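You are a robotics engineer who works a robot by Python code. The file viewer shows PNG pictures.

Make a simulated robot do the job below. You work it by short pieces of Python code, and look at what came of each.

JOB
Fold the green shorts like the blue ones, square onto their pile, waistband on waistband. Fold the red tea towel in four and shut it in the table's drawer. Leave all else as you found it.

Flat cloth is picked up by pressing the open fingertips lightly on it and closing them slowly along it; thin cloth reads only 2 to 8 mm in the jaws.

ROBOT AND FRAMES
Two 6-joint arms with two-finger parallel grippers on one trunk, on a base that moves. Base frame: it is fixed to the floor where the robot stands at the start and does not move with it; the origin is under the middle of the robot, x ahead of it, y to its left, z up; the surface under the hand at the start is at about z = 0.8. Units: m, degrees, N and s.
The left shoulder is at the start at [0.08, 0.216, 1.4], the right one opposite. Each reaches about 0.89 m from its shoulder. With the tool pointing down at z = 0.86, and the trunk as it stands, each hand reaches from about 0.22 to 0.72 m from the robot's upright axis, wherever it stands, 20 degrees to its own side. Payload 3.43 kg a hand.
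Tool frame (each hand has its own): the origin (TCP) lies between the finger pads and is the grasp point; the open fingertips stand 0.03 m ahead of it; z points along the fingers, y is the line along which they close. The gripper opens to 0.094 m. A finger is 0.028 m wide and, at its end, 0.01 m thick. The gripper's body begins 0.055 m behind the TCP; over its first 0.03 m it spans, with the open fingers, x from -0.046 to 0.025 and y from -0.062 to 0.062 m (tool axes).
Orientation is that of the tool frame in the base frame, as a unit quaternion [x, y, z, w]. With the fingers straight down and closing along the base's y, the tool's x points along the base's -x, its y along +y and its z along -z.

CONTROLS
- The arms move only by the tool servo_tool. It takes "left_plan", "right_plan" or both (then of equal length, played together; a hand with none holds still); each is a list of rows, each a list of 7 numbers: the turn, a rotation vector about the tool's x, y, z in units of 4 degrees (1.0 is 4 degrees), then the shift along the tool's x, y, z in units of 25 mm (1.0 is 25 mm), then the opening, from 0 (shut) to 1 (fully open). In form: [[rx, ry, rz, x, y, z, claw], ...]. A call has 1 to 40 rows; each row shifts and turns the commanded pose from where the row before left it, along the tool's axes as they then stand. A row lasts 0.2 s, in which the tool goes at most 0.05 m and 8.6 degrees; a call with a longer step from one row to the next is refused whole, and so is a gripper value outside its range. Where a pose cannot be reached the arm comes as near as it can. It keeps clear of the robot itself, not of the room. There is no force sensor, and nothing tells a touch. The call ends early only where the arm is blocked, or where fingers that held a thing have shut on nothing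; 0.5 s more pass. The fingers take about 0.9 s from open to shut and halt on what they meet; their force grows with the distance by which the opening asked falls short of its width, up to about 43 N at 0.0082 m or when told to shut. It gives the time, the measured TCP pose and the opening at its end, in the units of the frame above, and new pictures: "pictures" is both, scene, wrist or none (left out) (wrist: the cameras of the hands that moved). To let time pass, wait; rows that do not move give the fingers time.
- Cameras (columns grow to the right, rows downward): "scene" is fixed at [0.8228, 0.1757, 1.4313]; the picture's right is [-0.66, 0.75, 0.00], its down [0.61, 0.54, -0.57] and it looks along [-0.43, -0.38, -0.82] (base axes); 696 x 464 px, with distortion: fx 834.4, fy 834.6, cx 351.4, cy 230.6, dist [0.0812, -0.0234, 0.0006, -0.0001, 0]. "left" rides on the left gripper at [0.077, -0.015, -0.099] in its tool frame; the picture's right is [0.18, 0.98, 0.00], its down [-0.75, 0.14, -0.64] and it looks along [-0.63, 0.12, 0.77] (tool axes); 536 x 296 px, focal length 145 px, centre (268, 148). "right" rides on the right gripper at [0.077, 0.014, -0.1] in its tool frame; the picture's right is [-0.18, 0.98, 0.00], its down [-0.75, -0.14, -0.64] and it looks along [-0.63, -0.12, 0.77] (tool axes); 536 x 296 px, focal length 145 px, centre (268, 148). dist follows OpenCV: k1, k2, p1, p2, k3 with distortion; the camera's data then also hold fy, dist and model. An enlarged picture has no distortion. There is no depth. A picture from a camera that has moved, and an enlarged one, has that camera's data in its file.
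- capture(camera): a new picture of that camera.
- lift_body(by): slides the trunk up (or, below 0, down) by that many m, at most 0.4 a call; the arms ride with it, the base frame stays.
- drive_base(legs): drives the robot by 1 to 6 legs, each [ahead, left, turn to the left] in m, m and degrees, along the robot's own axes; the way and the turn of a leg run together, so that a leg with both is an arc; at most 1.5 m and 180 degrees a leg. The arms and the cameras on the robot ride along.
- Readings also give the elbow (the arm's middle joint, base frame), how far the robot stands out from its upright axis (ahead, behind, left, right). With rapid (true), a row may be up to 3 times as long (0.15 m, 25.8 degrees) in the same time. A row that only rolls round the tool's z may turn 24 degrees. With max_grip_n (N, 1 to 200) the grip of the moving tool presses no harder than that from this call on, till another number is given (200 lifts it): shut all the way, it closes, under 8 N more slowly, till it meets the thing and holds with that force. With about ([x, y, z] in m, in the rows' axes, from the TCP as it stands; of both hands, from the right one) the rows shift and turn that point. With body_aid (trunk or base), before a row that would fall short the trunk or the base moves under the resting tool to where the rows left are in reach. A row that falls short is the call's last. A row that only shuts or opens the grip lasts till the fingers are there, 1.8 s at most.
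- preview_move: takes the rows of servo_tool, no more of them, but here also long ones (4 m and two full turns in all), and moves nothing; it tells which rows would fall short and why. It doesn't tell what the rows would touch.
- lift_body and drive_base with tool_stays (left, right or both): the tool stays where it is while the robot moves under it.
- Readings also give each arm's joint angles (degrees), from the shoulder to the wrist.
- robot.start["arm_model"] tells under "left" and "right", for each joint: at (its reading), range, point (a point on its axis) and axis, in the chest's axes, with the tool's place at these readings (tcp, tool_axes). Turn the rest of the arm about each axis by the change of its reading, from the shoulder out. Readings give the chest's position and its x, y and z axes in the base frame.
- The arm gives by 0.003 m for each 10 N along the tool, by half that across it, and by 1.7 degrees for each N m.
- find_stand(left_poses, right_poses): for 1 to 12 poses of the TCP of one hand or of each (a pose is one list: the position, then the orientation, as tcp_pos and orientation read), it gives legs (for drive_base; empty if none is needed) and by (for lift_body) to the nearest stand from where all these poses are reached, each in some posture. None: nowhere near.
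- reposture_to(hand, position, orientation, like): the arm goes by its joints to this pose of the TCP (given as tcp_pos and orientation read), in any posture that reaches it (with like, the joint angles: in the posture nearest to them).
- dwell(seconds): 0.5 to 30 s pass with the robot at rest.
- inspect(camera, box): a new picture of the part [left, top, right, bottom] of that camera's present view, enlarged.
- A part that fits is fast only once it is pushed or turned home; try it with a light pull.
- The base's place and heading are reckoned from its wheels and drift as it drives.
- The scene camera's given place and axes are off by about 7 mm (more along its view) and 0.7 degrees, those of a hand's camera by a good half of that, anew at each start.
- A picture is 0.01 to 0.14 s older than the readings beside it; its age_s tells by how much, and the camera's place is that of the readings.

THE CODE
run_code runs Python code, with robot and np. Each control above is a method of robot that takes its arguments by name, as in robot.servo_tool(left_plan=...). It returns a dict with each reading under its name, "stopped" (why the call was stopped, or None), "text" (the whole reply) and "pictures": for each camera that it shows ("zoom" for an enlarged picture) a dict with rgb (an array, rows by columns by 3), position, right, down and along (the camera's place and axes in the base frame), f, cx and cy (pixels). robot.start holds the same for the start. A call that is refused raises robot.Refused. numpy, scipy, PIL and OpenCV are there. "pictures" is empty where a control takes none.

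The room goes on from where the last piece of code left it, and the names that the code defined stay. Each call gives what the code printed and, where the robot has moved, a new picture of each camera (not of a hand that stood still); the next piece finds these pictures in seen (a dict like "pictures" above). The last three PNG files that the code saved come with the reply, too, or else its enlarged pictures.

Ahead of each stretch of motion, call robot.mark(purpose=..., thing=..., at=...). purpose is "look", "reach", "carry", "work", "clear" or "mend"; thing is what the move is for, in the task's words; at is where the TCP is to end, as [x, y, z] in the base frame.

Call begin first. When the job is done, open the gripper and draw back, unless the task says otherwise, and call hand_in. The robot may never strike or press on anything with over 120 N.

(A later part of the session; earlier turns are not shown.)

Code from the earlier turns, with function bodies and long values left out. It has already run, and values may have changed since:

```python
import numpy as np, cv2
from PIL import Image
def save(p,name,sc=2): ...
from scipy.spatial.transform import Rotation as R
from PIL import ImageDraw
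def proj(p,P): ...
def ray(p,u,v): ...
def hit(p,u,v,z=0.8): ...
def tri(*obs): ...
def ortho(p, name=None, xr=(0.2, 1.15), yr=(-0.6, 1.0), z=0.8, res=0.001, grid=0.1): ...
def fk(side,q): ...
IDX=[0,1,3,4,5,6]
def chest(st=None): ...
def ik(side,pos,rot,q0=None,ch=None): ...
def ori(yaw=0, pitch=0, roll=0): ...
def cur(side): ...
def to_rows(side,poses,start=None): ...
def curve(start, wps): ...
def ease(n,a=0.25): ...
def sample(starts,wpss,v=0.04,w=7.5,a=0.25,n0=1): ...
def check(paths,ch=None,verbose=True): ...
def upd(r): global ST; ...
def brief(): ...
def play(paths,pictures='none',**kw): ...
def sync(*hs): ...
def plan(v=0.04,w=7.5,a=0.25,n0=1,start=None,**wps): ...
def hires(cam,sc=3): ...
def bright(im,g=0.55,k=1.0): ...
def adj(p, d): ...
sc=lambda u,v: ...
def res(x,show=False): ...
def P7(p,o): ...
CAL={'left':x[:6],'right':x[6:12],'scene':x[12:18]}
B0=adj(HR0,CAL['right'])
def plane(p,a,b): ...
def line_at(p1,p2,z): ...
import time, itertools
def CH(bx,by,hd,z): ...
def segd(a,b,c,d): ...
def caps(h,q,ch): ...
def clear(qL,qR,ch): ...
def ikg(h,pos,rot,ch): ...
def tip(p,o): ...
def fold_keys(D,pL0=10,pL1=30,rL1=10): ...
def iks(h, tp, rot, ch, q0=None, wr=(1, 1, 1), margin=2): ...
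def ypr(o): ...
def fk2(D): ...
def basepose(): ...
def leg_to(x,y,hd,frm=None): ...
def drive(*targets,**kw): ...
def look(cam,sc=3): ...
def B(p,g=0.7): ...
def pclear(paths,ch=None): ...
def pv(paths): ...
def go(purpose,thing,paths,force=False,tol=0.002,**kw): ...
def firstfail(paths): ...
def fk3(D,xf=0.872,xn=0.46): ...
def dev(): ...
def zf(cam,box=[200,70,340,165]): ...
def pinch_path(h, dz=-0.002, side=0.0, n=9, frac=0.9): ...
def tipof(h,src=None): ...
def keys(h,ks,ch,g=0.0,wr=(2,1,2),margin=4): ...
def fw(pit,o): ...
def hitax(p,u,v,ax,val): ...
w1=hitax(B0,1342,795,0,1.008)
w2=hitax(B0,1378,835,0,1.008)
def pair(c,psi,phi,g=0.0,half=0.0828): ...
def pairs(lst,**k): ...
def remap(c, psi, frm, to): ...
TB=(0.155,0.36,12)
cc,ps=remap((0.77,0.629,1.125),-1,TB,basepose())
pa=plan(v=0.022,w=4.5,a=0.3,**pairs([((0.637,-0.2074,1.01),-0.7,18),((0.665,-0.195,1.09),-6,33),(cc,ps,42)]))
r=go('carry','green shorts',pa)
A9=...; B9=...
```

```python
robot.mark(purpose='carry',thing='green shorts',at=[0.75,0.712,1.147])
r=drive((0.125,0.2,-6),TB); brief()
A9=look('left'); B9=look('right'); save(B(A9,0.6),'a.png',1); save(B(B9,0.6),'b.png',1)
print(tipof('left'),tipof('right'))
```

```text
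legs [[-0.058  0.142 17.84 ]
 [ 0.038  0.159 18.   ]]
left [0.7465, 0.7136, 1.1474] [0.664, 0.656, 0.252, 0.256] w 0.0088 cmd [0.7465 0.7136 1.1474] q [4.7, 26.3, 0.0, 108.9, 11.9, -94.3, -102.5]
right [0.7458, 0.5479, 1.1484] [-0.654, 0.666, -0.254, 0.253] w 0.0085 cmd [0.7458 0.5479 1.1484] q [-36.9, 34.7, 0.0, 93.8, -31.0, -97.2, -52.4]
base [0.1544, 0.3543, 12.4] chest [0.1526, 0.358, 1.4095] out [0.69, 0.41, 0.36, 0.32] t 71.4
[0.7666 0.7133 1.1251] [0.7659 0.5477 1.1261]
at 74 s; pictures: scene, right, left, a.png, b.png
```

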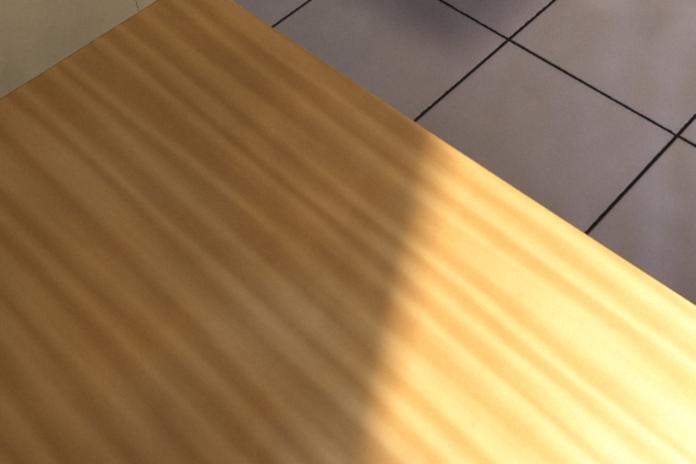

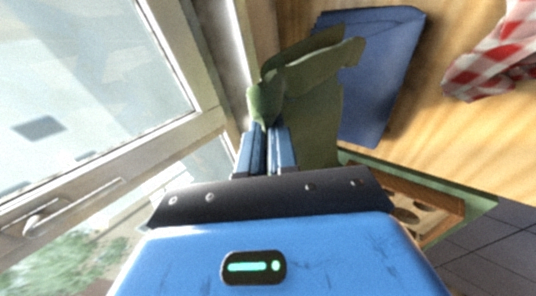

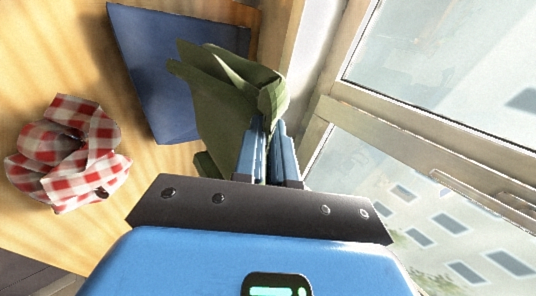

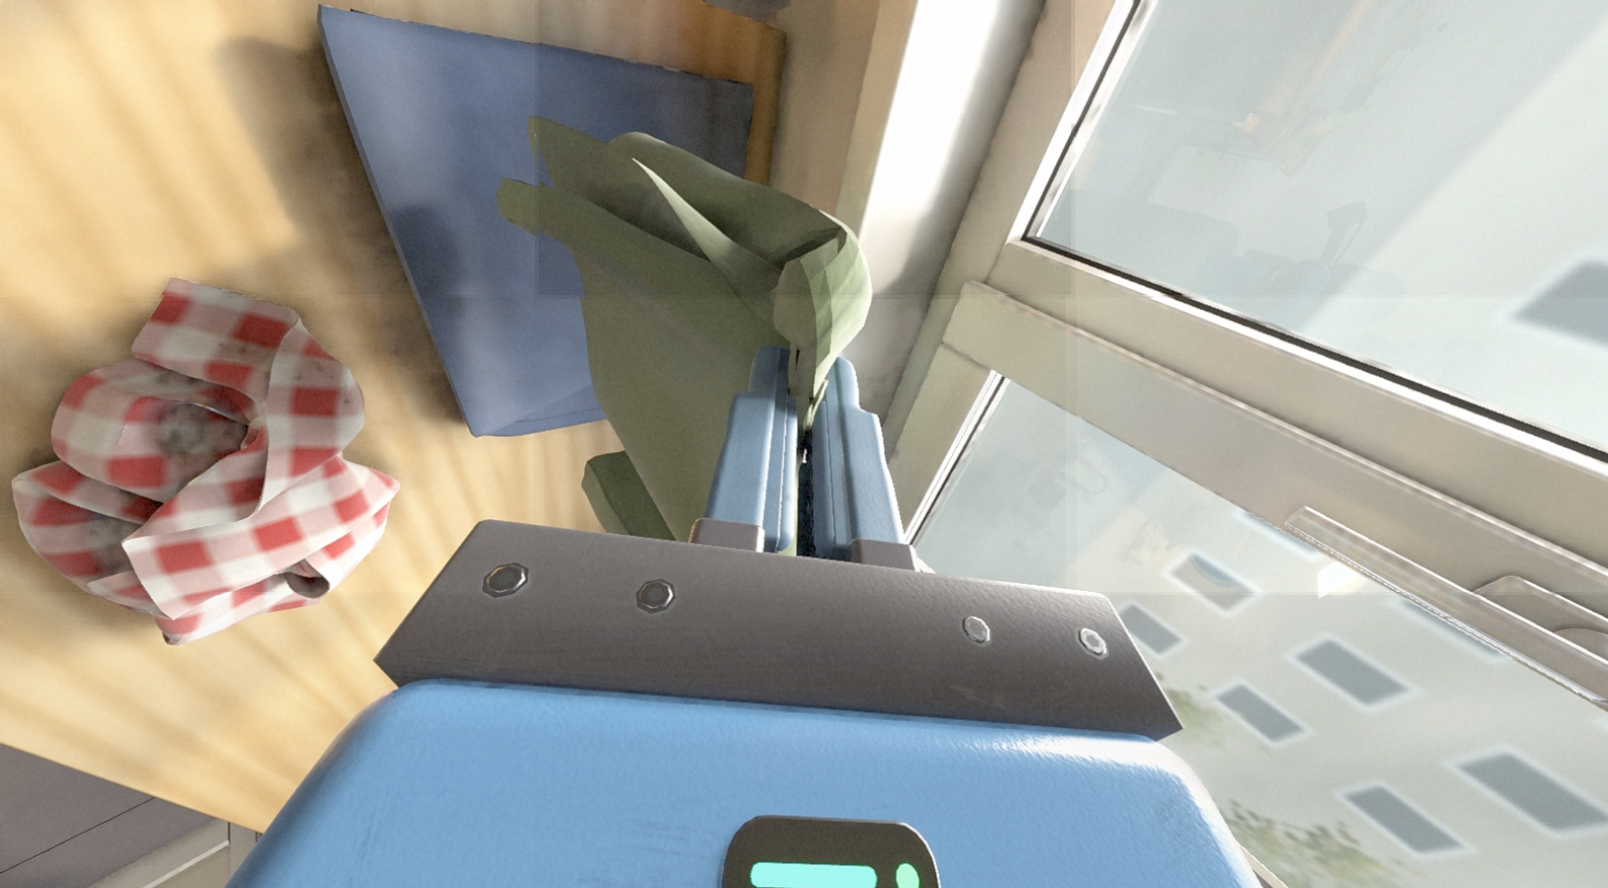

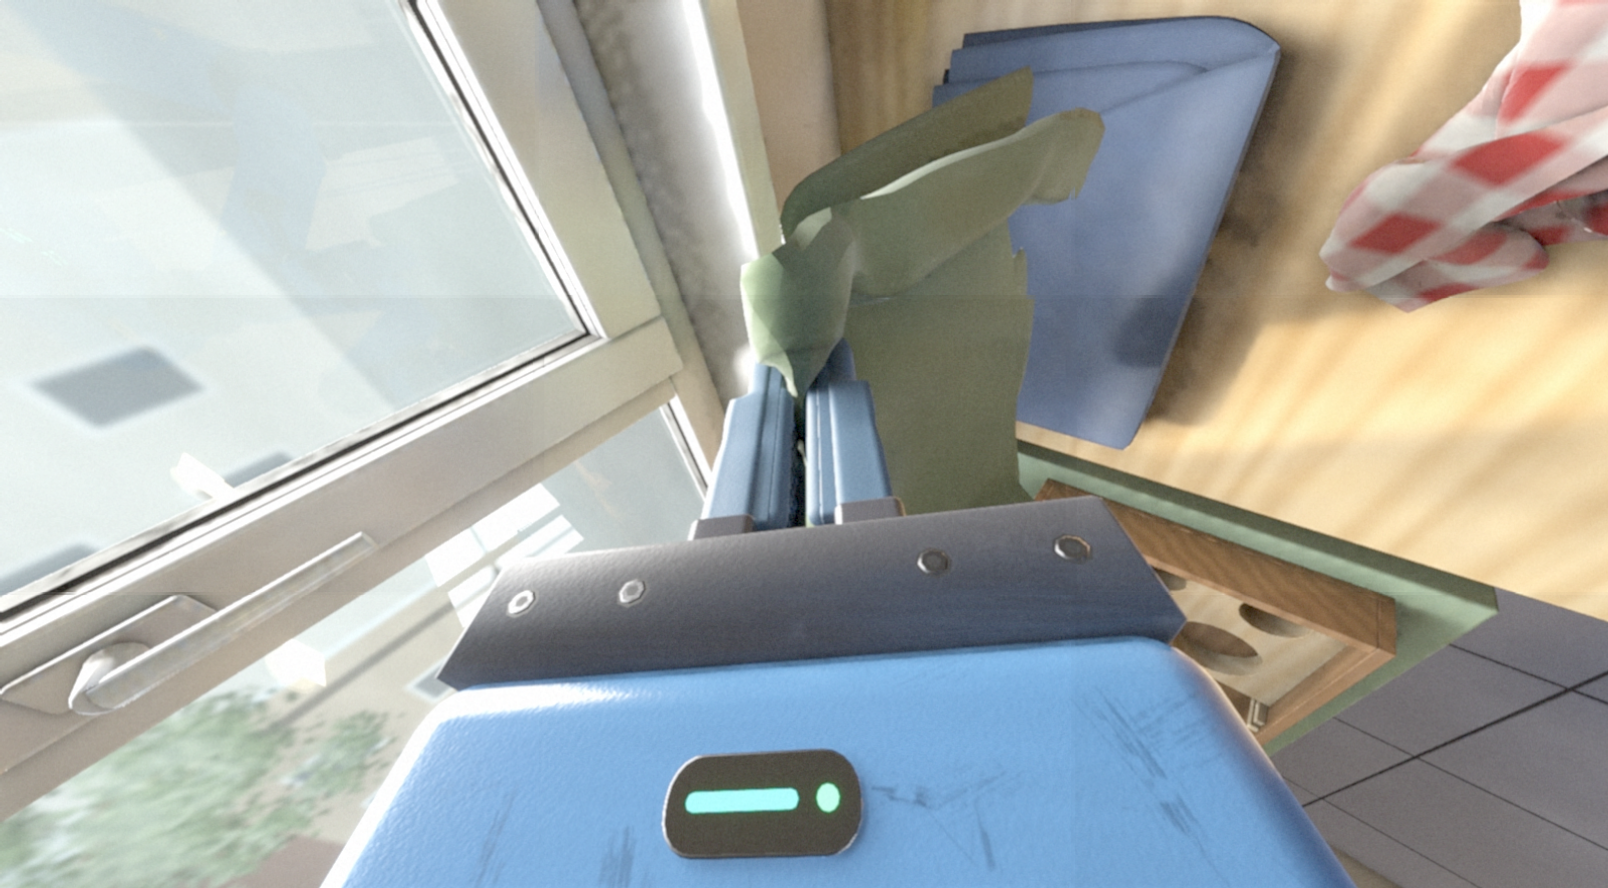

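```python
print('NL',tri((A9,323,18),(B9,1126,447)),hit(A9,323,18,0.833),hit(B9,1126,447,0.833))
print('NR',tri((A9,474,436),(B9,1278,48)),hit(A9,474,436,0.832),hit(B9,1278,48,0.832))
print('FL',hit(A9,753,85,0.831),'table corner',hit(A9,785,30,0.80))
print('sill top front',hit(A9,912,0,0.98),hit(A9,862,230,0.98),hit(B9,700,0,0.98),hit(B9,755,255,0.98))
print('sill bot front',hit(A9,880,0,0.955),hit(A9,840,215,0.955),hit(B9,738,0,0.955),hit(B9,778,215,0.955))
print('top leg inner',tri((A9,503,198),(B9,1025,497)))
print('top leg outer',tri((A9,585,475),(B9,1078,198)))
for L in (0.88,0.90,0.92,0.95): print(L,'wb',hit(A9,635,135,L),'low leg in',hit(A9,530,118,L),'low leg out',hit(B9,1030,70,L),'B hem',hit(B9,1030,290,L))
```

```text
NL (array([0.6955, 0.7715, 0.8308]), [np.float64(0.003569955656982632), np.float64(0.003569955656982279)]) [0.6918 0.7717 0.833 ] [0.6989 0.7698 0.833 ]
NR (array([0.6904, 0.5011, 0.8241]), [np.float64(0.00452617147331072), np.float64(0.0045261714733109935)]) [0.6856 0.5074 0.832 ] [0.6944 0.5003 0.832 ]
FL [0.9517 0.7792 0.831 ] table corner [1.0042 0.8199 0.8   ]
sill top front [0.9482 0.8359 0.98  ] [0.9537 0.7117 0.98  ] [0.9555 0.4175 0.98  ] [0.9653 0.5648 0.98  ]
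sill bot front [0.9488 0.8349 0.955 ] [0.9533 0.7151 0.955 ] [0.9502 0.42   0.955 ] [0.9554 0.5419 0.955 ]
top leg inner (array([0.7283, 0.7287, 0.9714]), [np.float64(0.006959902338905282), np.float64(0.006959902338904821)])
top leg outer (array([0.7383, 0.5361, 0.9523]), [np.float64(0.0024515422263883422), np.float64(0.0024515422263883314)])
0.88 wb [0.8243 0.7435 0.88  ] low leg in [0.7631 0.7467 0.88  ] low leg out [0.7983 0.4866 0.88  ] B hem [0.7824 0.6155 0.88  ]
0.9 wb [0.8151 0.7464 0.9   ] low leg in [0.7575 0.7494 0.9   ] low leg out [0.7905 0.4856 0.9   ] B hem [0.7755 0.6067 0.9   ]
0.92 wb [0.8058 0.7493 0.92  ] low leg in [0.752  0.7521 0.92  ] low leg out [0.7827 0.4846 0.92  ] B hem [0.7687 0.598  0.92  ]
0.95 wb [0.7919 0.7537 0.95  ] low leg in [0.7436 0.7561 0.95  ] low leg out [0.771  0.4831 0.95  ] B hem [0.7584 0.5849 0.95  ]
at 74 s; pictures: none, as the robot has not moved
```

```python
def sim2d(trajs,params,T=2.6,pre=0.8):
    # trajs: list of arrays rows (x,z,phi); params: list of dict
    cases=[(t,p) for t in trajs for p in params]; N=len(cases); ds=0.0143; nA,nB=18,14; dt=5e-4
    nst=int((T+pre)/dt); tt=np.arange(nst)*dt-pre
    H=np.zeros((nst,N,3))
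    from scipy.signal import lfilter
    for i,(t,p) in enumerate(cases):
        t=np.array(t); a=dt/p['tau']
        for k in range(3):
            u=np.interp(tt,np.arange(len(t))*0.2,t[:,k])-t[0,k]
            H[:,i,k]=lfilter([a],[1,a-1],lfilter([a],[1,a-1],u))+t[0,k]
    g=9.81; mu=np.array([p['mu'] for _,p in cases])[:,None]; dr=np.array([p['drag'] for _,p in cases])[:,None]
    Bs=[g*np.array([p['LA'] for _,p in cases])[:,None]**3,g*np.array([p['LB'] for _,p in cases])[:,None]**3]
    def root(h,sg):
        ph=np.radians(h[:,2]); d=np.sin(ph)-1j*np.cos(ph); n=d*1j; p1=h[:,0]+1j*h[:,1]+sg*0.007*n
        return p1-ds*d*np.exp(1j*sg*0.3),p1
    X=[];V=[]
    for n,sg in((nA,1),(nB,-1)):
        p0,p1=root(H[0],sg); x=p1[:,None]+(-1j+0.1*sg)/abs(-1j+0.1*sg)*ds*(np.arange(n)-1)[None]; x[:,0]=p0; X.append(x); V.append(np.zeros_like(x))
    m=ds; ks=150/ds; kc=m*4e5; rec=[]
    for it in range(nst):
        F=[]
        for x,v,Bb in zip(X,V,Bs):
            f=np.zeros_like(x)-1j*m*g-m*(dr if tt[it]>0 else 12)*v
            e=x[:,1:]-x[:,:-1]; l=np.abs(e); u=e/l; dv=v[:,1:]-v[:,:-1]
            t_=(ks*(l-ds)+m*150*(dv*u.conj()).real)*u; f[:,:-1]+=t_; f[:,1:]-=t_
            w=(dv*u.conj()).imag/l
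            M=Bb/ds*(np.angle(u[:,1:]*u[:,:-1].conj())+0.004*(w[:,1:]-w[:,:-1]))
            a=M*1j*u[:,:-1]/ds; b=M*1j*u[:,1:]/ds
            f[:,:-2]-=a; f[:,1:-1]+=a+b; f[:,2:]-=b
            zf_=np.where((x.real>0.693)&(x.real<0.96),0.833,0.80)+0.005; pen=zf_-x.imag
            fn=np.where((pen>0)&(pen<0.012),np.maximum(kc*pen-m*400*v.imag,0),0)
            f+=1j*fn-np.sign(v.real)*np.minimum(mu*fn,np.abs(v.real)*m/dt*0.5)
            xw=np.where((x.imag>0.945)&(x.imag<0.985),0.94,1.0); pen=np.clip(x.real-xw,0,0.003); f-=np.where(pen>0,kc*0.3*pen+m*100*v.real,0)
            F.append(f)
        if it%4==0:
            D=X[0][:,2:,None]-X[1][:,None,2:]; L=np.abs(D); pen=np.maximum(0.0145-L,0)*kc*0.02*D/L
            fa,fb=pen.sum(2),-pen.sum(1)
        F[0][:,2:]+=fa; F[1][:,2:]+=fb
        for k,sg in((0,1),(1,-1)):
            V[k]+=F[k]/m*dt; p0,p1=root(H[it],sg); V[k][:,0]=(p0-X[k][:,0])/dt; V[k][:,1]=(p1-X[k][:,1])/dt; X[k]+=V[k]*dt
        if it%200==0 and tt[it]>=0: rec.append([x.copy() for x in X])
    return X,rec,H
fwd=[(0.766,1.125,42),(0.771,1.115,44),(0.785,1.10,46),(0.81,1.088,48),(0.85,1.08,50)]
tr={'slow':fwd+[(0.88,1.075,50),(0.885,1.07,50),(0.865,1.04,50),(0.835,1.005,52),(0.805,0.97,54),(0.775,0.93,56),(0.75,0.89,58),(0.735,0.86,60)],
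 'norm':fwd+[(0.895,1.075,50),(0.868,1.035,52),(0.835,0.998,54),(0.80,0.963,56),(0.768,0.926,58),(0.745,0.885,60),(0.735,0.86,60)],
 'brisk':fwd+[(0.90,1.075,50),(0.845,0.995,54),(0.775,0.915,58),(0.735,0.865,60)],
 'brisk2':fwd+[(0.905,1.07,50),(0.86,0.975,54),(0.785,0.90,58),(0.735,0.865,60)],
 'fast':fwd+[(0.905,1.075,50),(0.825,0.96,55),(0.74,0.87,60),(0.735,0.865,60)],
 'lowturn':fwd[:4]+[(0.86,1.078,50),(0.915,1.06,50),(0.845,0.975,54),(0.775,0.90,58),(0.735,0.865,60)]}
params=[dict(mu=mu,drag=dr,LA=la,LB=lb,tau=tau) for mu in(0.6,) for dr in(0.5,4) for la,lb in((0.025,0.018),(0.045,0.025)) for tau in(0.04,0.09)]
t0=time.time(); X,rec,H=sim2d(list(tr.values()),params,T=3.0); print(time.time()-t0)
im=Image.new('RGB',(1600,1000),'white'); Dw=ImageDraw.Draw(im)
for i,n in enumerate(tr):
    sl=slice(i*len(params),(i+1)*len(params)); print(n,'waist',X[0][sl,-1].real.round(3),'hem',X[1][sl,-1].real.round(3))
    for j in range(len(params)):
        f=lambda c:(j*200+(c.real-0.64)*520,i*165+160-(c.imag-0.8)*480)
        Dw.rectangle([f(0.693+0.833j),f(0.96+0.8j)],fill=(150,150,255)); Dw.rectangle([f(0.95+0.98j),f(1.0+0.955j)],fill='gray')
        for rr in rec[11:19:2]:
            for k in(0,1): Dw.line([f(c) for c in rr[k][i*len(params)+j]],fill=[(170,220,170),(255,190,190)][k])
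        for k in(0,1): Dw.line([f(c) for c in X[k][i*len(params)+j]],fill=['green','red'][k],width=2)
im.save('a.png')
```

```text
2.5836427211761475
slow waist [0.923 0.911 0.965 0.965 0.937 0.962 0.964 0.965] hem [0.819 0.82  0.834 0.834 0.846 0.838 0.854 0.85 ]
norm waist [0.962 0.962 0.964 0.965 0.894 0.886 0.965 0.964] hem [0.854 0.851 0.851 0.844 0.873 0.871 0.889 0.88 ]
brisk waist [0.961 0.899 0.963 0.963 0.893 0.882 0.962 0.962] hem [0.885 0.881 0.895 0.893 0.893 0.884 0.896 0.896]
brisk2 waist [0.92  0.891 0.963 0.962 0.889 0.876 0.962 0.963] hem [0.896 0.842 0.897 0.898 0.894 0.895 0.898 0.835]
fast waist [0.712 0.898 0.962 0.963 0.887 0.875 0.962 0.962] hem [0.895 0.884 0.897 0.896 0.86  0.888 0.898 0.843]
lowturn waist [0.938 0.91  0.962 0.962 0.895 0.886 0.962 0.963] hem [0.892 0.896 0.898 0.898 0.894 0.875 0.898 0.837]
at 74 s; pictures: a.png
```

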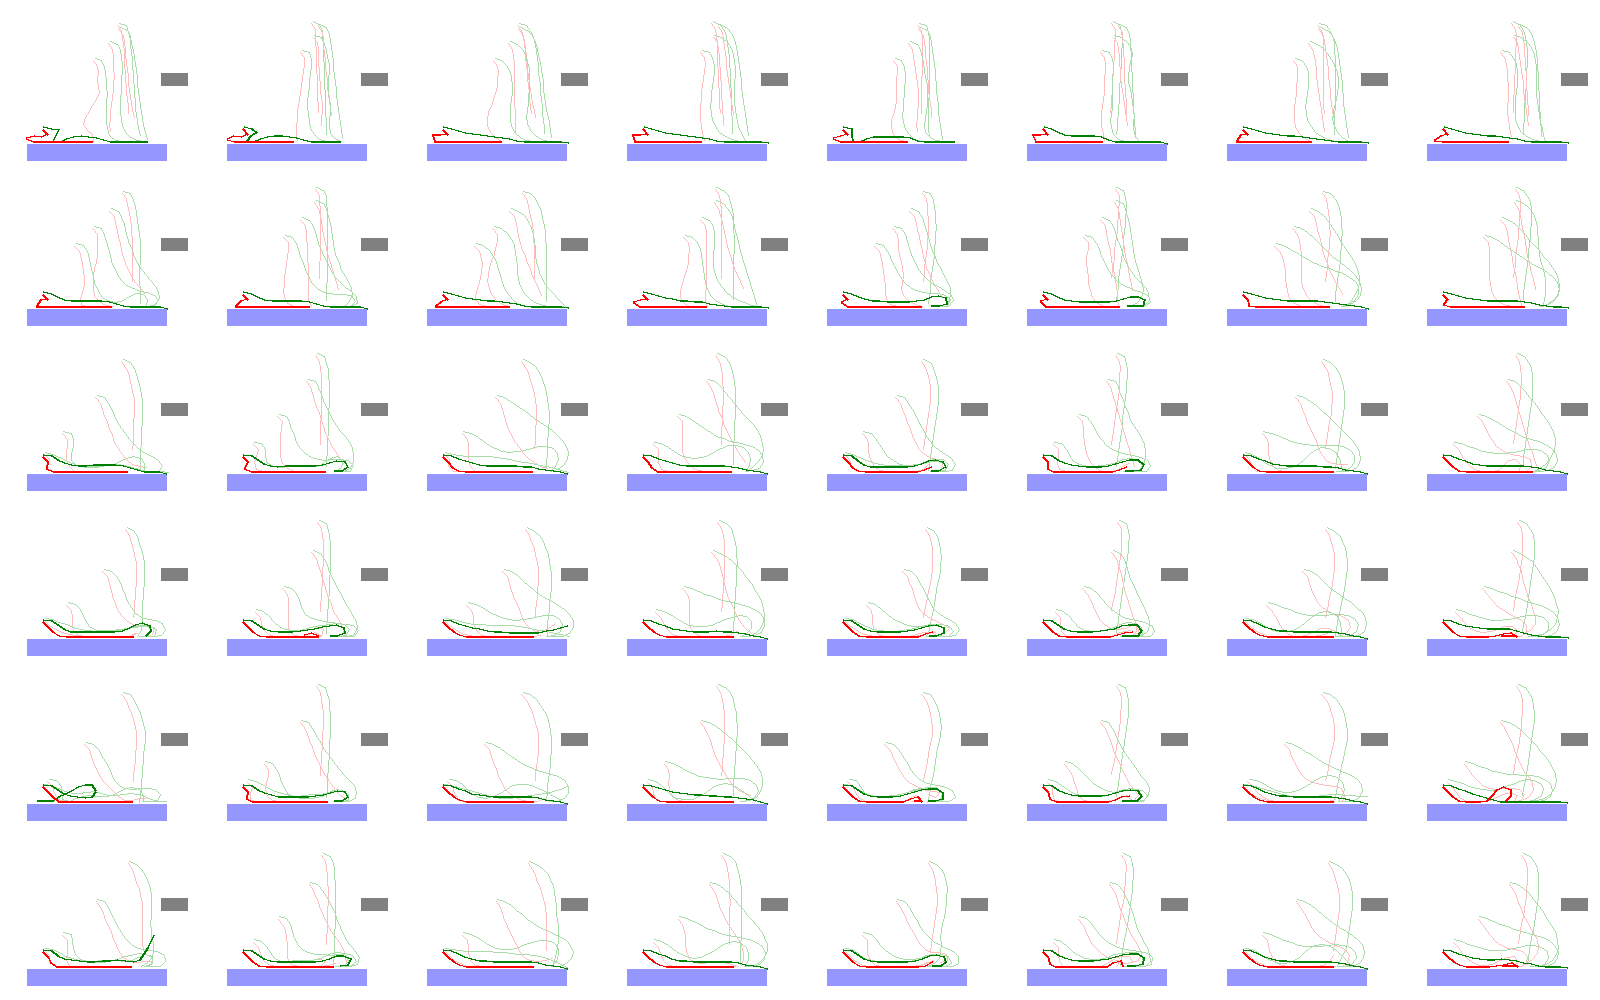

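```python
rng=np.random.default_rng(0)
import inspect as _i
PS=[dict(mu=mu,drag=dr,LA=la,LB=lb,tau=tau,dz=dz,dx=dx) for mu,dr,la,lb,tau,dz,dx in
 [(0.6,0.5,0.025,0.018,0.04,0,0.01),(0.6,4,0.025,0.018,0.09,0.012,0),(0.4,1.5,0.035,0.02,0.06,-0.012,0.01),(0.9,1.5,0.035,0.02,0.06,0.012,0.01),
  (0.9,0.5,0.05,0.025,0.09,-0.012,0),(0.4,4,0.05,0.025,0.04,0,0.01),(0.7,2,0.03,0.02,0.07,-0.02,0.01),(0.7,1,0.06,0.03,0.06,0.01,0.01)]]
def run(trs,ps=PS,T=3.2):
    # dz, dx shift the hand path per case
    outs=[]
    cases=[(np.array(t)+[p['dx'],p['dz'],0],p) for t in trs for p in ps]
    return simc(cases,T)
src=_i.getsource(sim2d) if False else None
def simc(cases,T,pre=0.5):
    from scipy.signal import lfilter
    N=len(cases); ds=0.0143; nA,nB=18,14; dt=6e-4
    nst=int((T+pre)/dt); tt=np.arange(nst)*dt-pre; H=np.zeros((nst,N,3),np.float32)
    for i,(t,p) in enumerate(cases):
        a=dt/p['tau']
        for k in range(3):
            u=np.interp(tt,np.arange(len(t))*0.2,t[:,k])-t[0,k]; H[:,i,k]=lfilter([a],[1,a-1],lfilter([a],[1,a-1],u))+t[0,k]
    col=lambda k:np.array([p[k] for _,p in cases],np.float32)[:,None]
    g=9.81; mu=col('mu'); dr=col('drag'); Bs=[g*col('LA')**3,g*col('LB')**3]
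    def root(h,sg):
        ph=np.radians(h[:,2].astype(float)); d=np.sin(ph)-1j*np.cos(ph); p1=h[:,0]+1j*h[:,1]+sg*0.007*d*1j
        return p1-ds*d*np.exp(1j*sg*0.3),p1
    X=[];V=[]
    for n,sg in((nA,1),(nB,-1)):
        p0,p1=root(H[0],sg); x=p1[:,None]+(-1j+0.05*sg)/abs(-1j+0.05*sg)*ds*(np.arange(n)-1)[None]; x[:,0]=p0; X.append(x); V.append(np.zeros_like(x))
    m=ds; ks=110/ds; kc=m*3e5; rec=[]
    for it in range(nst):
        F=[]
        for x,v,Bb in zip(X,V,Bs):
            f=-1j*m*g-m*(dr if tt[it]>0 else 12)*v
            e=x[:,1:]-x[:,:-1]; l=np.abs(e); u=e/l; dv=(v[:,1:]-v[:,:-1])*u.conj()
            t_=(ks*(l-ds)+m*120*dv.real)*u; f[:,:-1]+=t_; f[:,1:]-=t_
            w=dv.imag/l; M=Bb/ds*(np.angle(u[:,1:]*u[:,:-1].conj())+0.0007*(w[:,1:]-w[:,:-1]))
            a=M*1j*u[:,:-1]/ds; b=M*1j*u[:,1:]/ds; f[:,:-2]-=a; f[:,1:-1]+=a+b; f[:,2:]-=b
            pen=np.where((x.real>0.693)&(x.real<0.96),0.838,0.805)-x.imag
            fn=np.where((pen>0)&(pen<0.012),np.maximum(kc*pen-m*350*v.imag,0),0)
            f+=1j*fn-np.sign(v.real)*np.minimum(mu*fn,np.abs(v.real)*m/dt*0.5)
            pen=np.clip(x.real-np.where((x.imag>0.945)&(x.imag<0.985),0.94,1.0),0,0.003); f-=np.where(pen>0,kc*0.3*pen+m*100*v.real,0)
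            F.append(f)
        if it%5==0:
            D=X[0][:,2:,None]-X[1][:,None,2:]; L=np.abs(D); pen=np.maximum(0.0145-L,0)*kc*0.02*D/L; fa,fb=pen.sum(2),-pen.sum(1)
        F[0][:,2:]+=fa; F[1][:,2:]+=fb
        for k,sg in((0,1),(1,-1)):
            V[k]+=F[k]/m*dt; p0,p1=root(H[it],sg); V[k][:,0]=(p0-X[k][:,0])/dt; V[k][:,1]=(p1-X[k][:,1])/dt; X[k]+=V[k]*dt
        if it%167==0 and tt[it]>=0: rec.append([x.copy() for x in X])
    return X,rec
def cost(X,np_):
    A,Bq=X; tuck=lambda x:np.maximum(0,-(x[:,6:]-x[:,5:-1]).real).sum(1)
    c=np.abs(A[:,-1].real-0.962)+np.maximum(0,0.895-Bq[:,-1].real)+2*tuck(A)+2*tuck(Bq); c=np.nan_to_num(c,nan=0.3).reshape(-1,np_)
    return c.mean(1)+0.4*c.max(1)
head=[(0.766,1.125,42),(0.772,1.118,44),(0.79,1.11,46)]
mu_=np.array([(0.82,1.10),(0.86,1.09),(0.895,1.078),(0.885,1.05),(0.88,1.02),(0.84,0.975),(0.79,0.92),(0.75,0.88)]); sd=np.full_like(mu_,0.015)
def mk(m): 
    m=np.array(m); m[:,0]=np.minimum(m[:,0],0.915); return head+[(x,z,ph) for (x,z),ph in zip(m,np.linspace(48,59,len(m)))]+[(0.735,0.862,60)]
t0=time.time()
while time.time()-t0<45:
    C=mu_+sd*rng.standard_normal((48,)+mu_.shape); C[0]=mu_
    X,rec=run([mk(c) for c in C],T=2.9); c=cost(X,len(PS)); el=C[np.argsort(c)[:8]]
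    print(c[0].round(3),np.sort(c)[:3].round(3)); mu_=el.mean(0); sd=0.6*sd+0.4*el.std(0)+0.0005
print(mu_.round(3))
```

```text
0.108 [0.039 0.043 0.056]
0.122 [0.041 0.053 0.063]
0.047 [0.039 0.042 0.047]
0.048 [0.032 0.041 0.045]
0.201 [0.021 0.033 0.04 ]
0.041 [0.019 0.025 0.025]
0.017 [0.017 0.022 0.024]
0.026 [0.013 0.019 0.022]
[[0.814 1.093]
 [0.854 1.113]
 [0.892 1.121]
 [0.917 1.063]
 [0.889 1.012]
 [0.834 0.966]
 [0.781 0.904]
 [0.742 0.903]]
at 74 s; pictures: none, as the robot has not moved
```

```python
PS2=[dict(mu=rng.uniform(0.35,1.1),drag=rng.uniform(0.3,4),LA=rng.uniform(0.022,0.06),LB=rng.uniform(0.015,0.03),tau=rng.uniform(0.03,0.1),dz=rng.uniform(-0.02,0.015),dx=rng.uniform(0,0.02)) for _ in range(40)]
cands={'opt':mu_,
 's1':[(0.815,1.11),(0.853,1.117),(0.892,1.112),(0.912,1.063),(0.889,1.012),(0.835,0.963),(0.783,0.915),(0.748,0.885)],
 's2':[(0.815,1.115),(0.853,1.115),(0.888,1.10),(0.905,1.06),(0.885,1.012),(0.835,0.963),(0.783,0.915),(0.748,0.885)],
 's3':[(0.82,1.12),(0.86,1.12),(0.895,1.105),(0.90,1.06),(0.872,1.015),(0.83,0.97),(0.785,0.925),(0.75,0.89)],
 'slowq':[(0.82,1.10),(0.86,1.085),(0.885,1.07),(0.87,1.04),(0.85,1.0),(0.815,0.96),(0.78,0.92),(0.75,0.885)]}
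X,rec=run([mk(c) for c in cands.values()],PS2,T=3.2)
tuck=lambda x:np.maximum(0,-(x[:,6:]-x[:,5:-1]).real).sum(1)
for i,n in enumerate(cands):
    sl=slice(i*40,(i+1)*40); a=X[0][sl,-1].real; b=X[1][sl,-1].real
    print(n,'waist',np.percentile(a,[5,25,50]).round(3),'hem',np.percentile(b,[5,25,50,75]).round(3),'tucks',(tuck(X[0][sl])>0.005).sum(),(tuck(X[1][sl])>0.005).sum())
im=Image.new('RGB',(1600,1000),'white'); Dw=ImageDraw.Draw(im)
for i in range(6):
    for j,ti in enumerate(range(9,25,2)):
        f=lambda c:(j*200+(c.real-0.64)*520,i*165+160-(c.imag-0.8)*480)
        Dw.rectangle([f(0.693+0.833j),f(0.96+0.8j)],fill=(150,150,255)); Dw.rectangle([f(0.95+0.98j),f(1.0+0.955j)],fill='gray')
        for k in(0,1): Dw.line([f(c) for c in rec[ti][k][40+i]],fill=['green','red'][k],width=2)
im.save('a.png')
```

```text
opt waist [0.783 0.96  0.967] hem [0.881 0.89  0.902 0.906] tucks 7 0
s1 waist [0.902 0.965 0.968] hem [0.877 0.895 0.904 0.909] tucks 3 0
s2 waist [0.9   0.966 0.969] hem [0.872 0.89  0.903 0.908] tucks 2 1
s3 waist [0.95  0.966 0.97 ] hem [0.85  0.861 0.878 0.9  ] tucks 2 0
slowq waist [0.876 0.916 0.967] hem [0.832 0.868 0.876 0.883] tucks 11 2
at 74 s; pictures: a.png
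```

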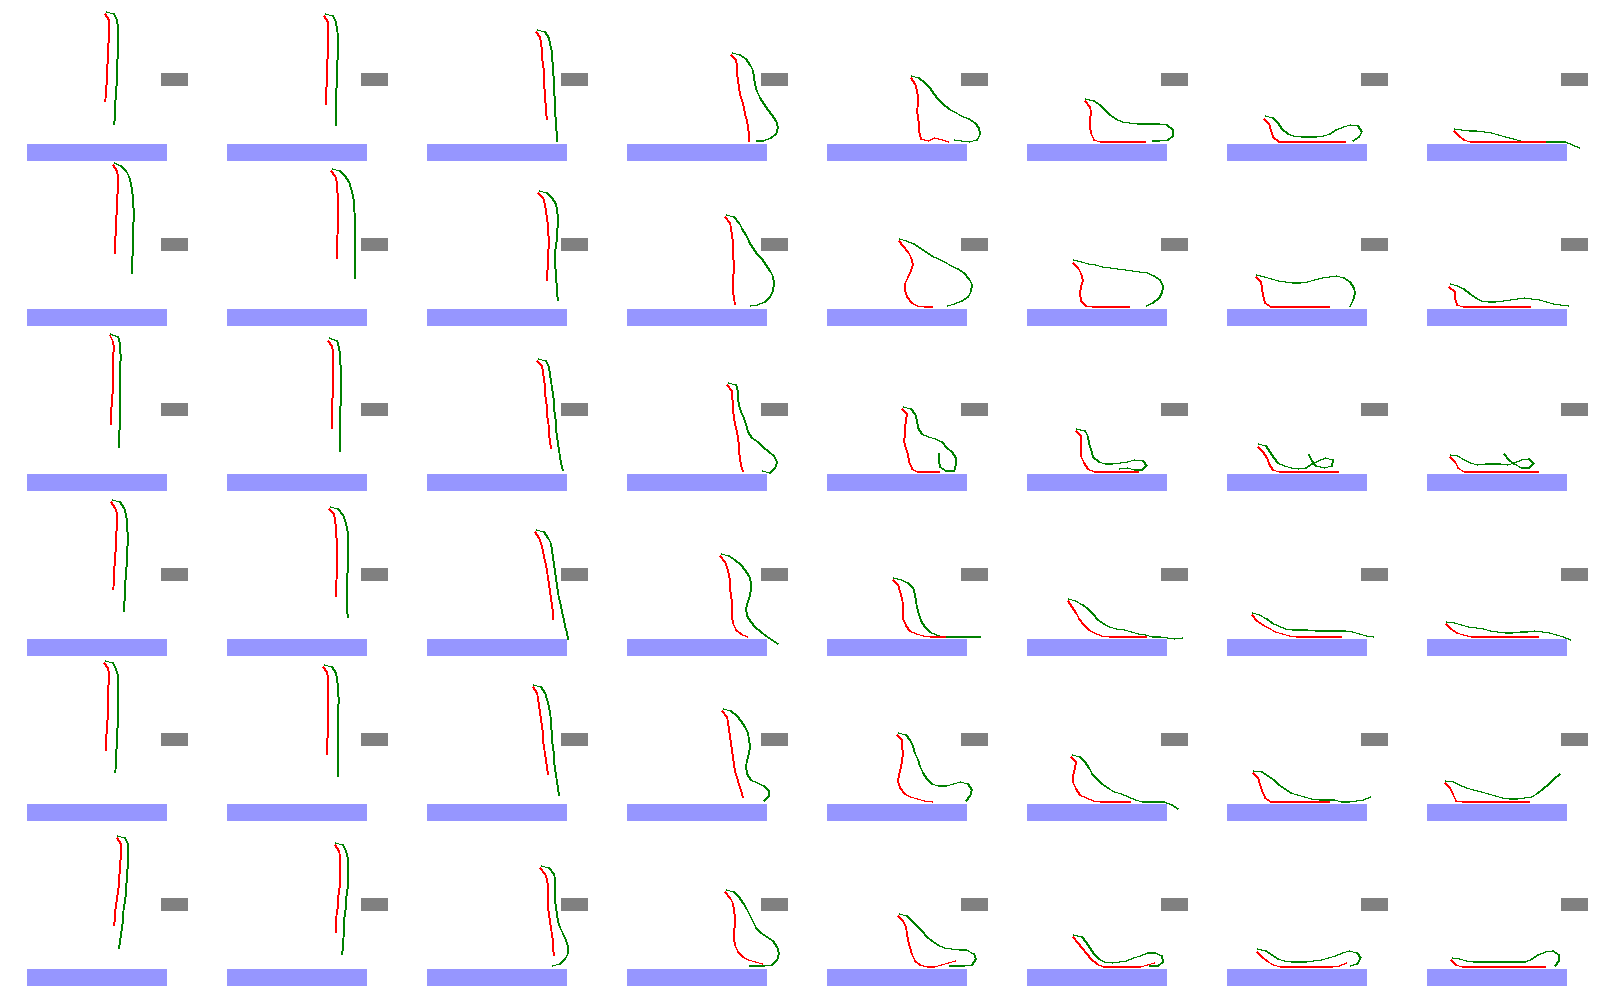

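```python
tr_=[(0.772,1.120,44),(0.787,1.117,46),(0.811,1.115,48),(0.847,1.113,49),(0.881,1.10,50),(0.897,1.06,52),(0.877,1.012,53),(0.830,0.963,55),(0.783,0.918,57),(0.752,0.89,58)]
pa=pairs([((x_,0.631,z_),-0.5,ph) for x_,z_,ph in tr_])
e=check(pa); pclear(pa); t=pv(pa)
if e<0.002 and 'fall short' not in t:
    robot.mark(purpose='carry',thing='green shorts',at=[float(v) for v in pa['left'][-1][0]])
    r=play(pa,rapid=True); brief(); dev()
    A10=look('left'); B10=look('right'); save(B(A10,0.7),'a.png',1); save(B(B10,0.7),'b.png',1)
```

```text
left 10 rows err 0.0000 at 4 qmin [   1.    6.   76.   12.  -91. -125.] qmax [   7.   35.  108.   29.  -37. -103.] elbow zmin 1.053 dq 10.0
right 10 rows err 0.0000 at 3 qmin [-42.  21.  63. -55. -94. -52.] qmax [-29.  41.  93. -32. -57. -15.] elbow zmin 1.083 dq 10.0
clearance min 0.061 at 9
preview: every row is in reach
left [0.7273, 0.7121, 0.9063] [0.623, 0.613, 0.343, 0.344] w 0.0088 cmd [0.7273 0.714  0.9059] q [7.2, 5.8, 0.0, 84.1, 28.9, -37.0, -125.1]
right [0.7258, 0.5469, 0.9061] [-0.615, 0.622, -0.344, 0.342] w 0.0085 cmd [0.7258 0.5484 0.9059] q [-42.2, 20.5, 0.0, 63.8, -55.5, -57.5, -14.7]
base [0.1544, 0.3539, 12.4] chest [0.1529, 0.3558, 1.4096] out [0.67, 0.41, 0.36, 0.32] t 76.6
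left meas-cmd mm [ 0.  -1.9  0.4] rot [ 0.3 -0.1 -0.2] w 0.0088
right meas-cmd mm [-0.  -1.5  0.2] rot [ 0.1 -0.  -0.1] w 0.0085
at 77 s; pictures: scene, right, left, a.png, b.png
```

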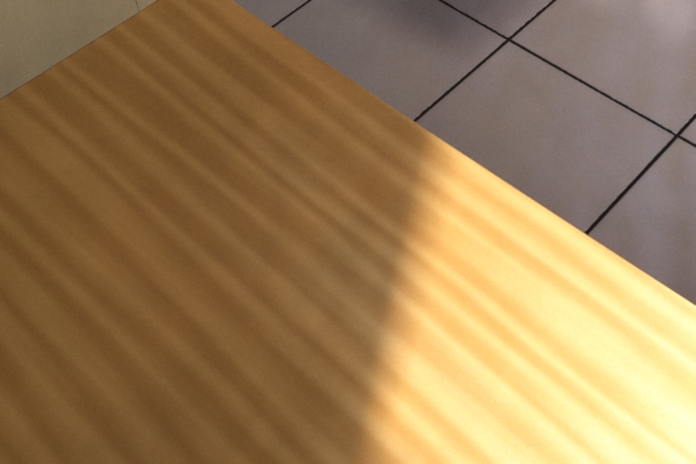

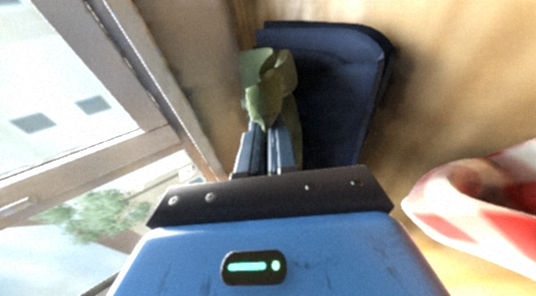

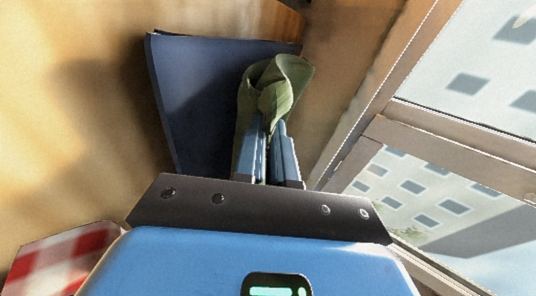

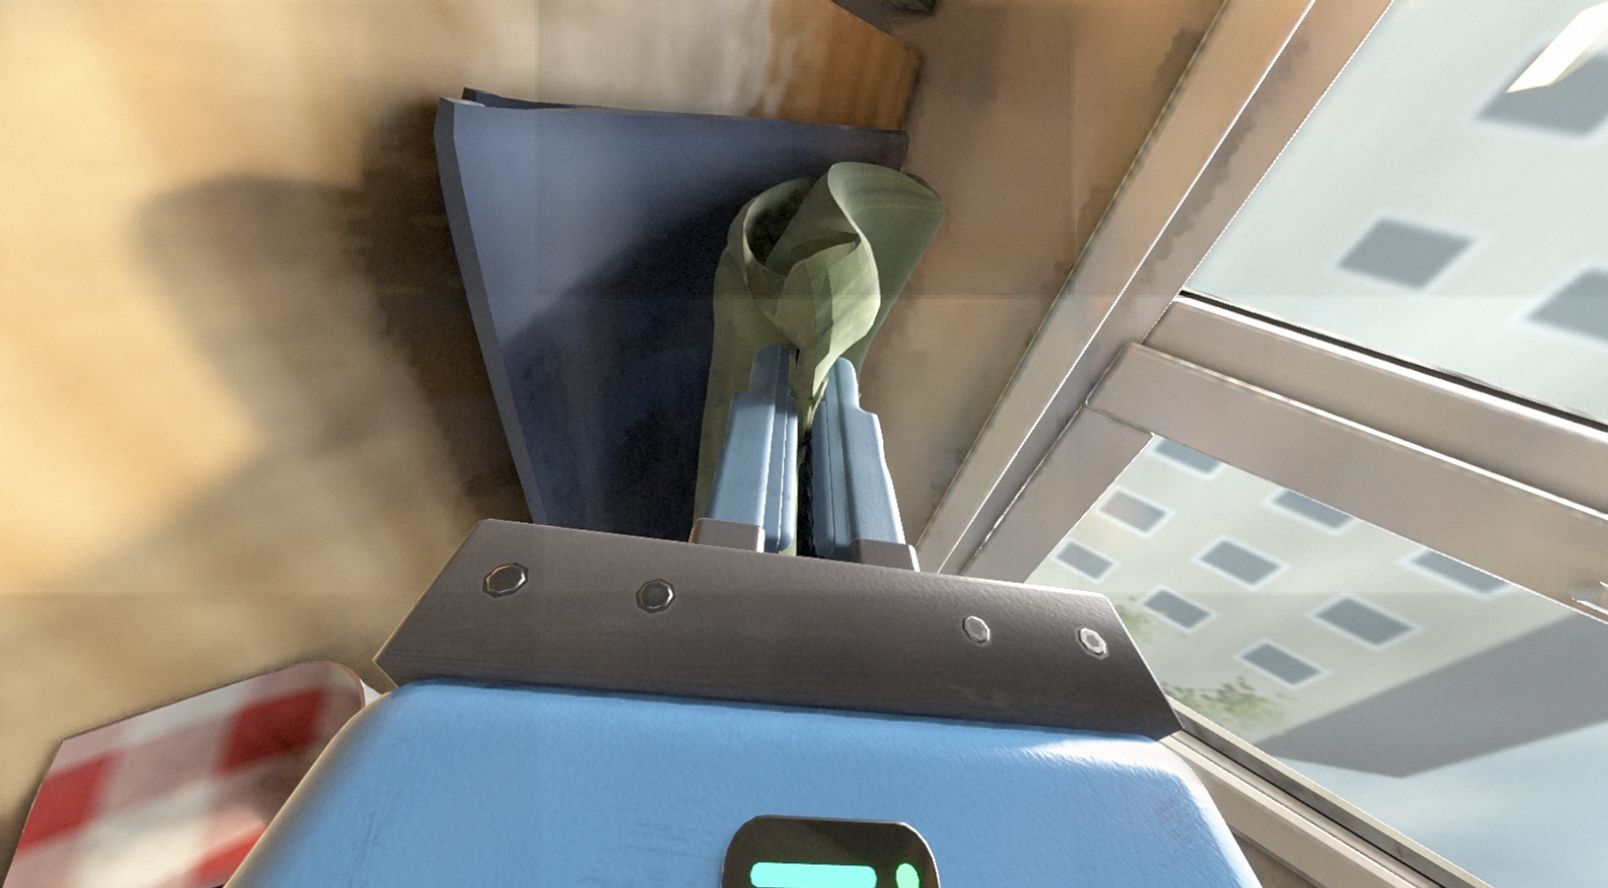

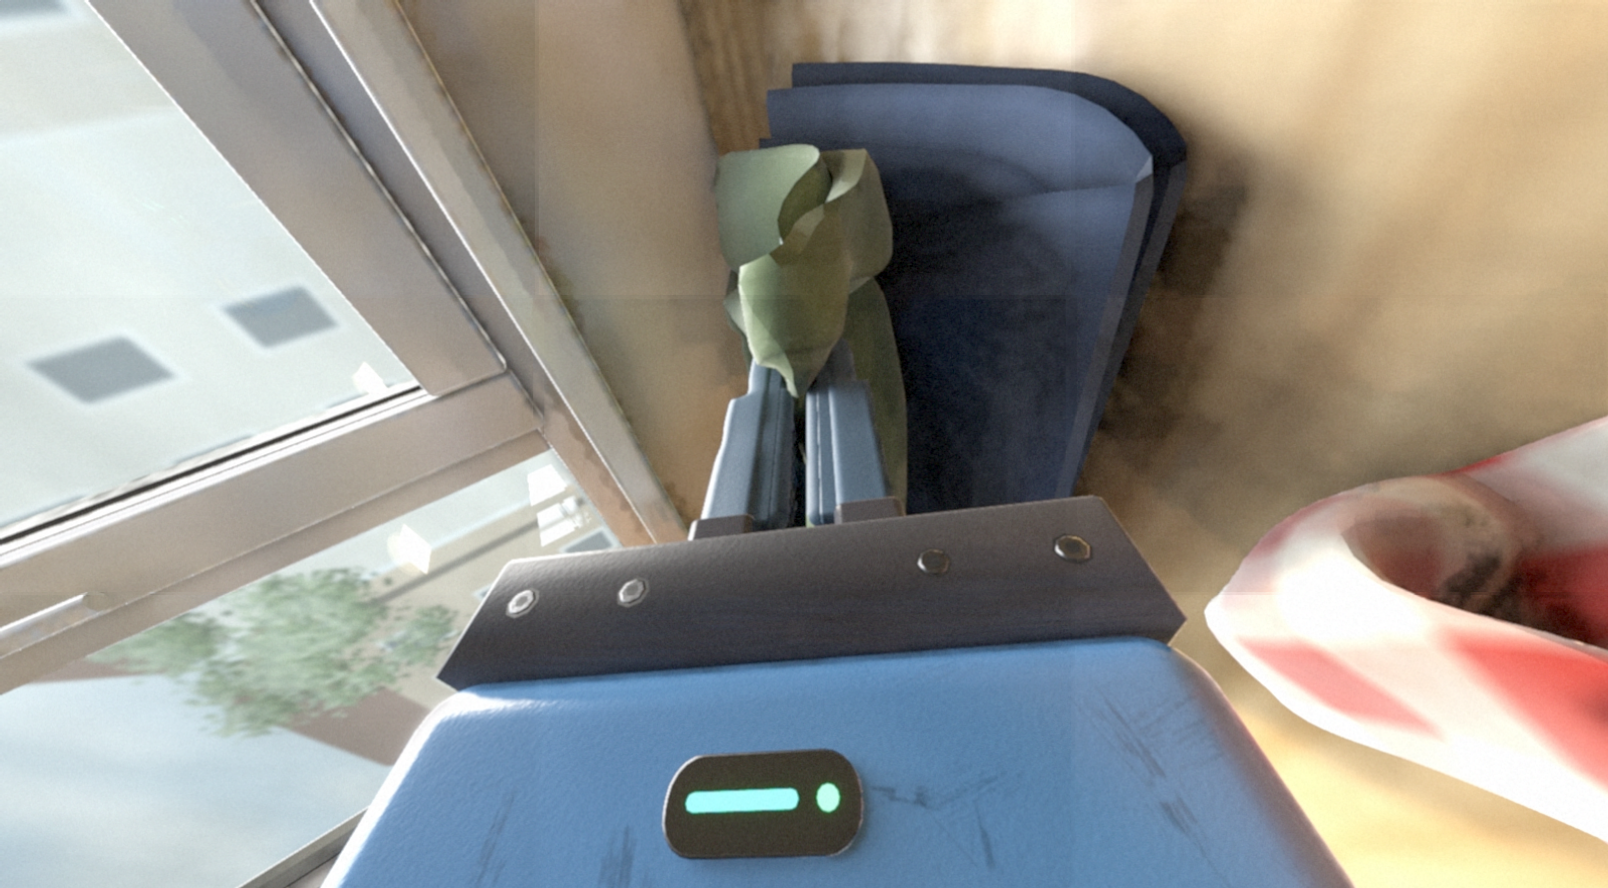

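```python
zl=adj(robot.inspect(camera='left',box=[220,35,330,125])['pictures']['zoom'],CAL['left']); save(B(zl,0.6),'a.png',3)
zr=adj(robot.inspect(camera='right',box=[220,30,330,125])['pictures']['zoom'],CAL['right']); save(B(zr,0.6),'b.png',3)
print(A10['position'],B10['position'])
for z in (0.835,0.85,0.865): print(z,'wb',hit(A10,943,205,z),hit(A10,900,170,z),hit(A10,835,163,z),hit(A10,800,180,z),'R',hit(B10,718,160,z),hit(B10,810,145,z),hit(B10,865,150,z))
print('pile',hit(A10,905,132,0.831),hit(A10,455,103,0.833),hit(B10,1135,183,0.832),hit(B10,768,90,0.82),hit(B10,760,141,0.826))
```

```text
[0.6378 0.7918 0.9451] [0.6331 0.4698 0.948 ]
0.835 wb [1.0461 0.7332 0.835 ] [0.9278 0.7608 0.835 ] [0.845  0.7653 0.835 ] [0.8172 0.7595 0.835 ] R [0.9291 0.4929 0.835 ] [0.8208 0.4882 0.835 ] [0.7837 0.4906 0.835 ]
0.85 wb [0.9905 0.7412 0.85  ] [0.8882 0.765  0.85  ] [0.8168 0.7689 0.85  ] [0.7927 0.7639 0.85  ] R [0.8898 0.4899 0.85  ] [0.7959 0.4857 0.85  ] [0.7637 0.4879 0.85  ]
0.865 wb [0.9348 0.7492 0.865 ] [0.8487 0.7693 0.865 ] [0.7885 0.7725 0.865 ] [0.7683 0.7683 0.865 ] R [0.8505 0.4868 0.865 ] [0.7709 0.4833 0.865 ] [0.7437 0.4851 0.865 ]
pile [0.9299 0.7788 0.831 ] [0.6919 0.7764 0.833 ] [0.6918 0.4992 0.832 ] [0.8772 0.4671 0.82  ] [0.8854 0.4866 0.826 ]
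at 77 s; pictures: a.png, b.png
```

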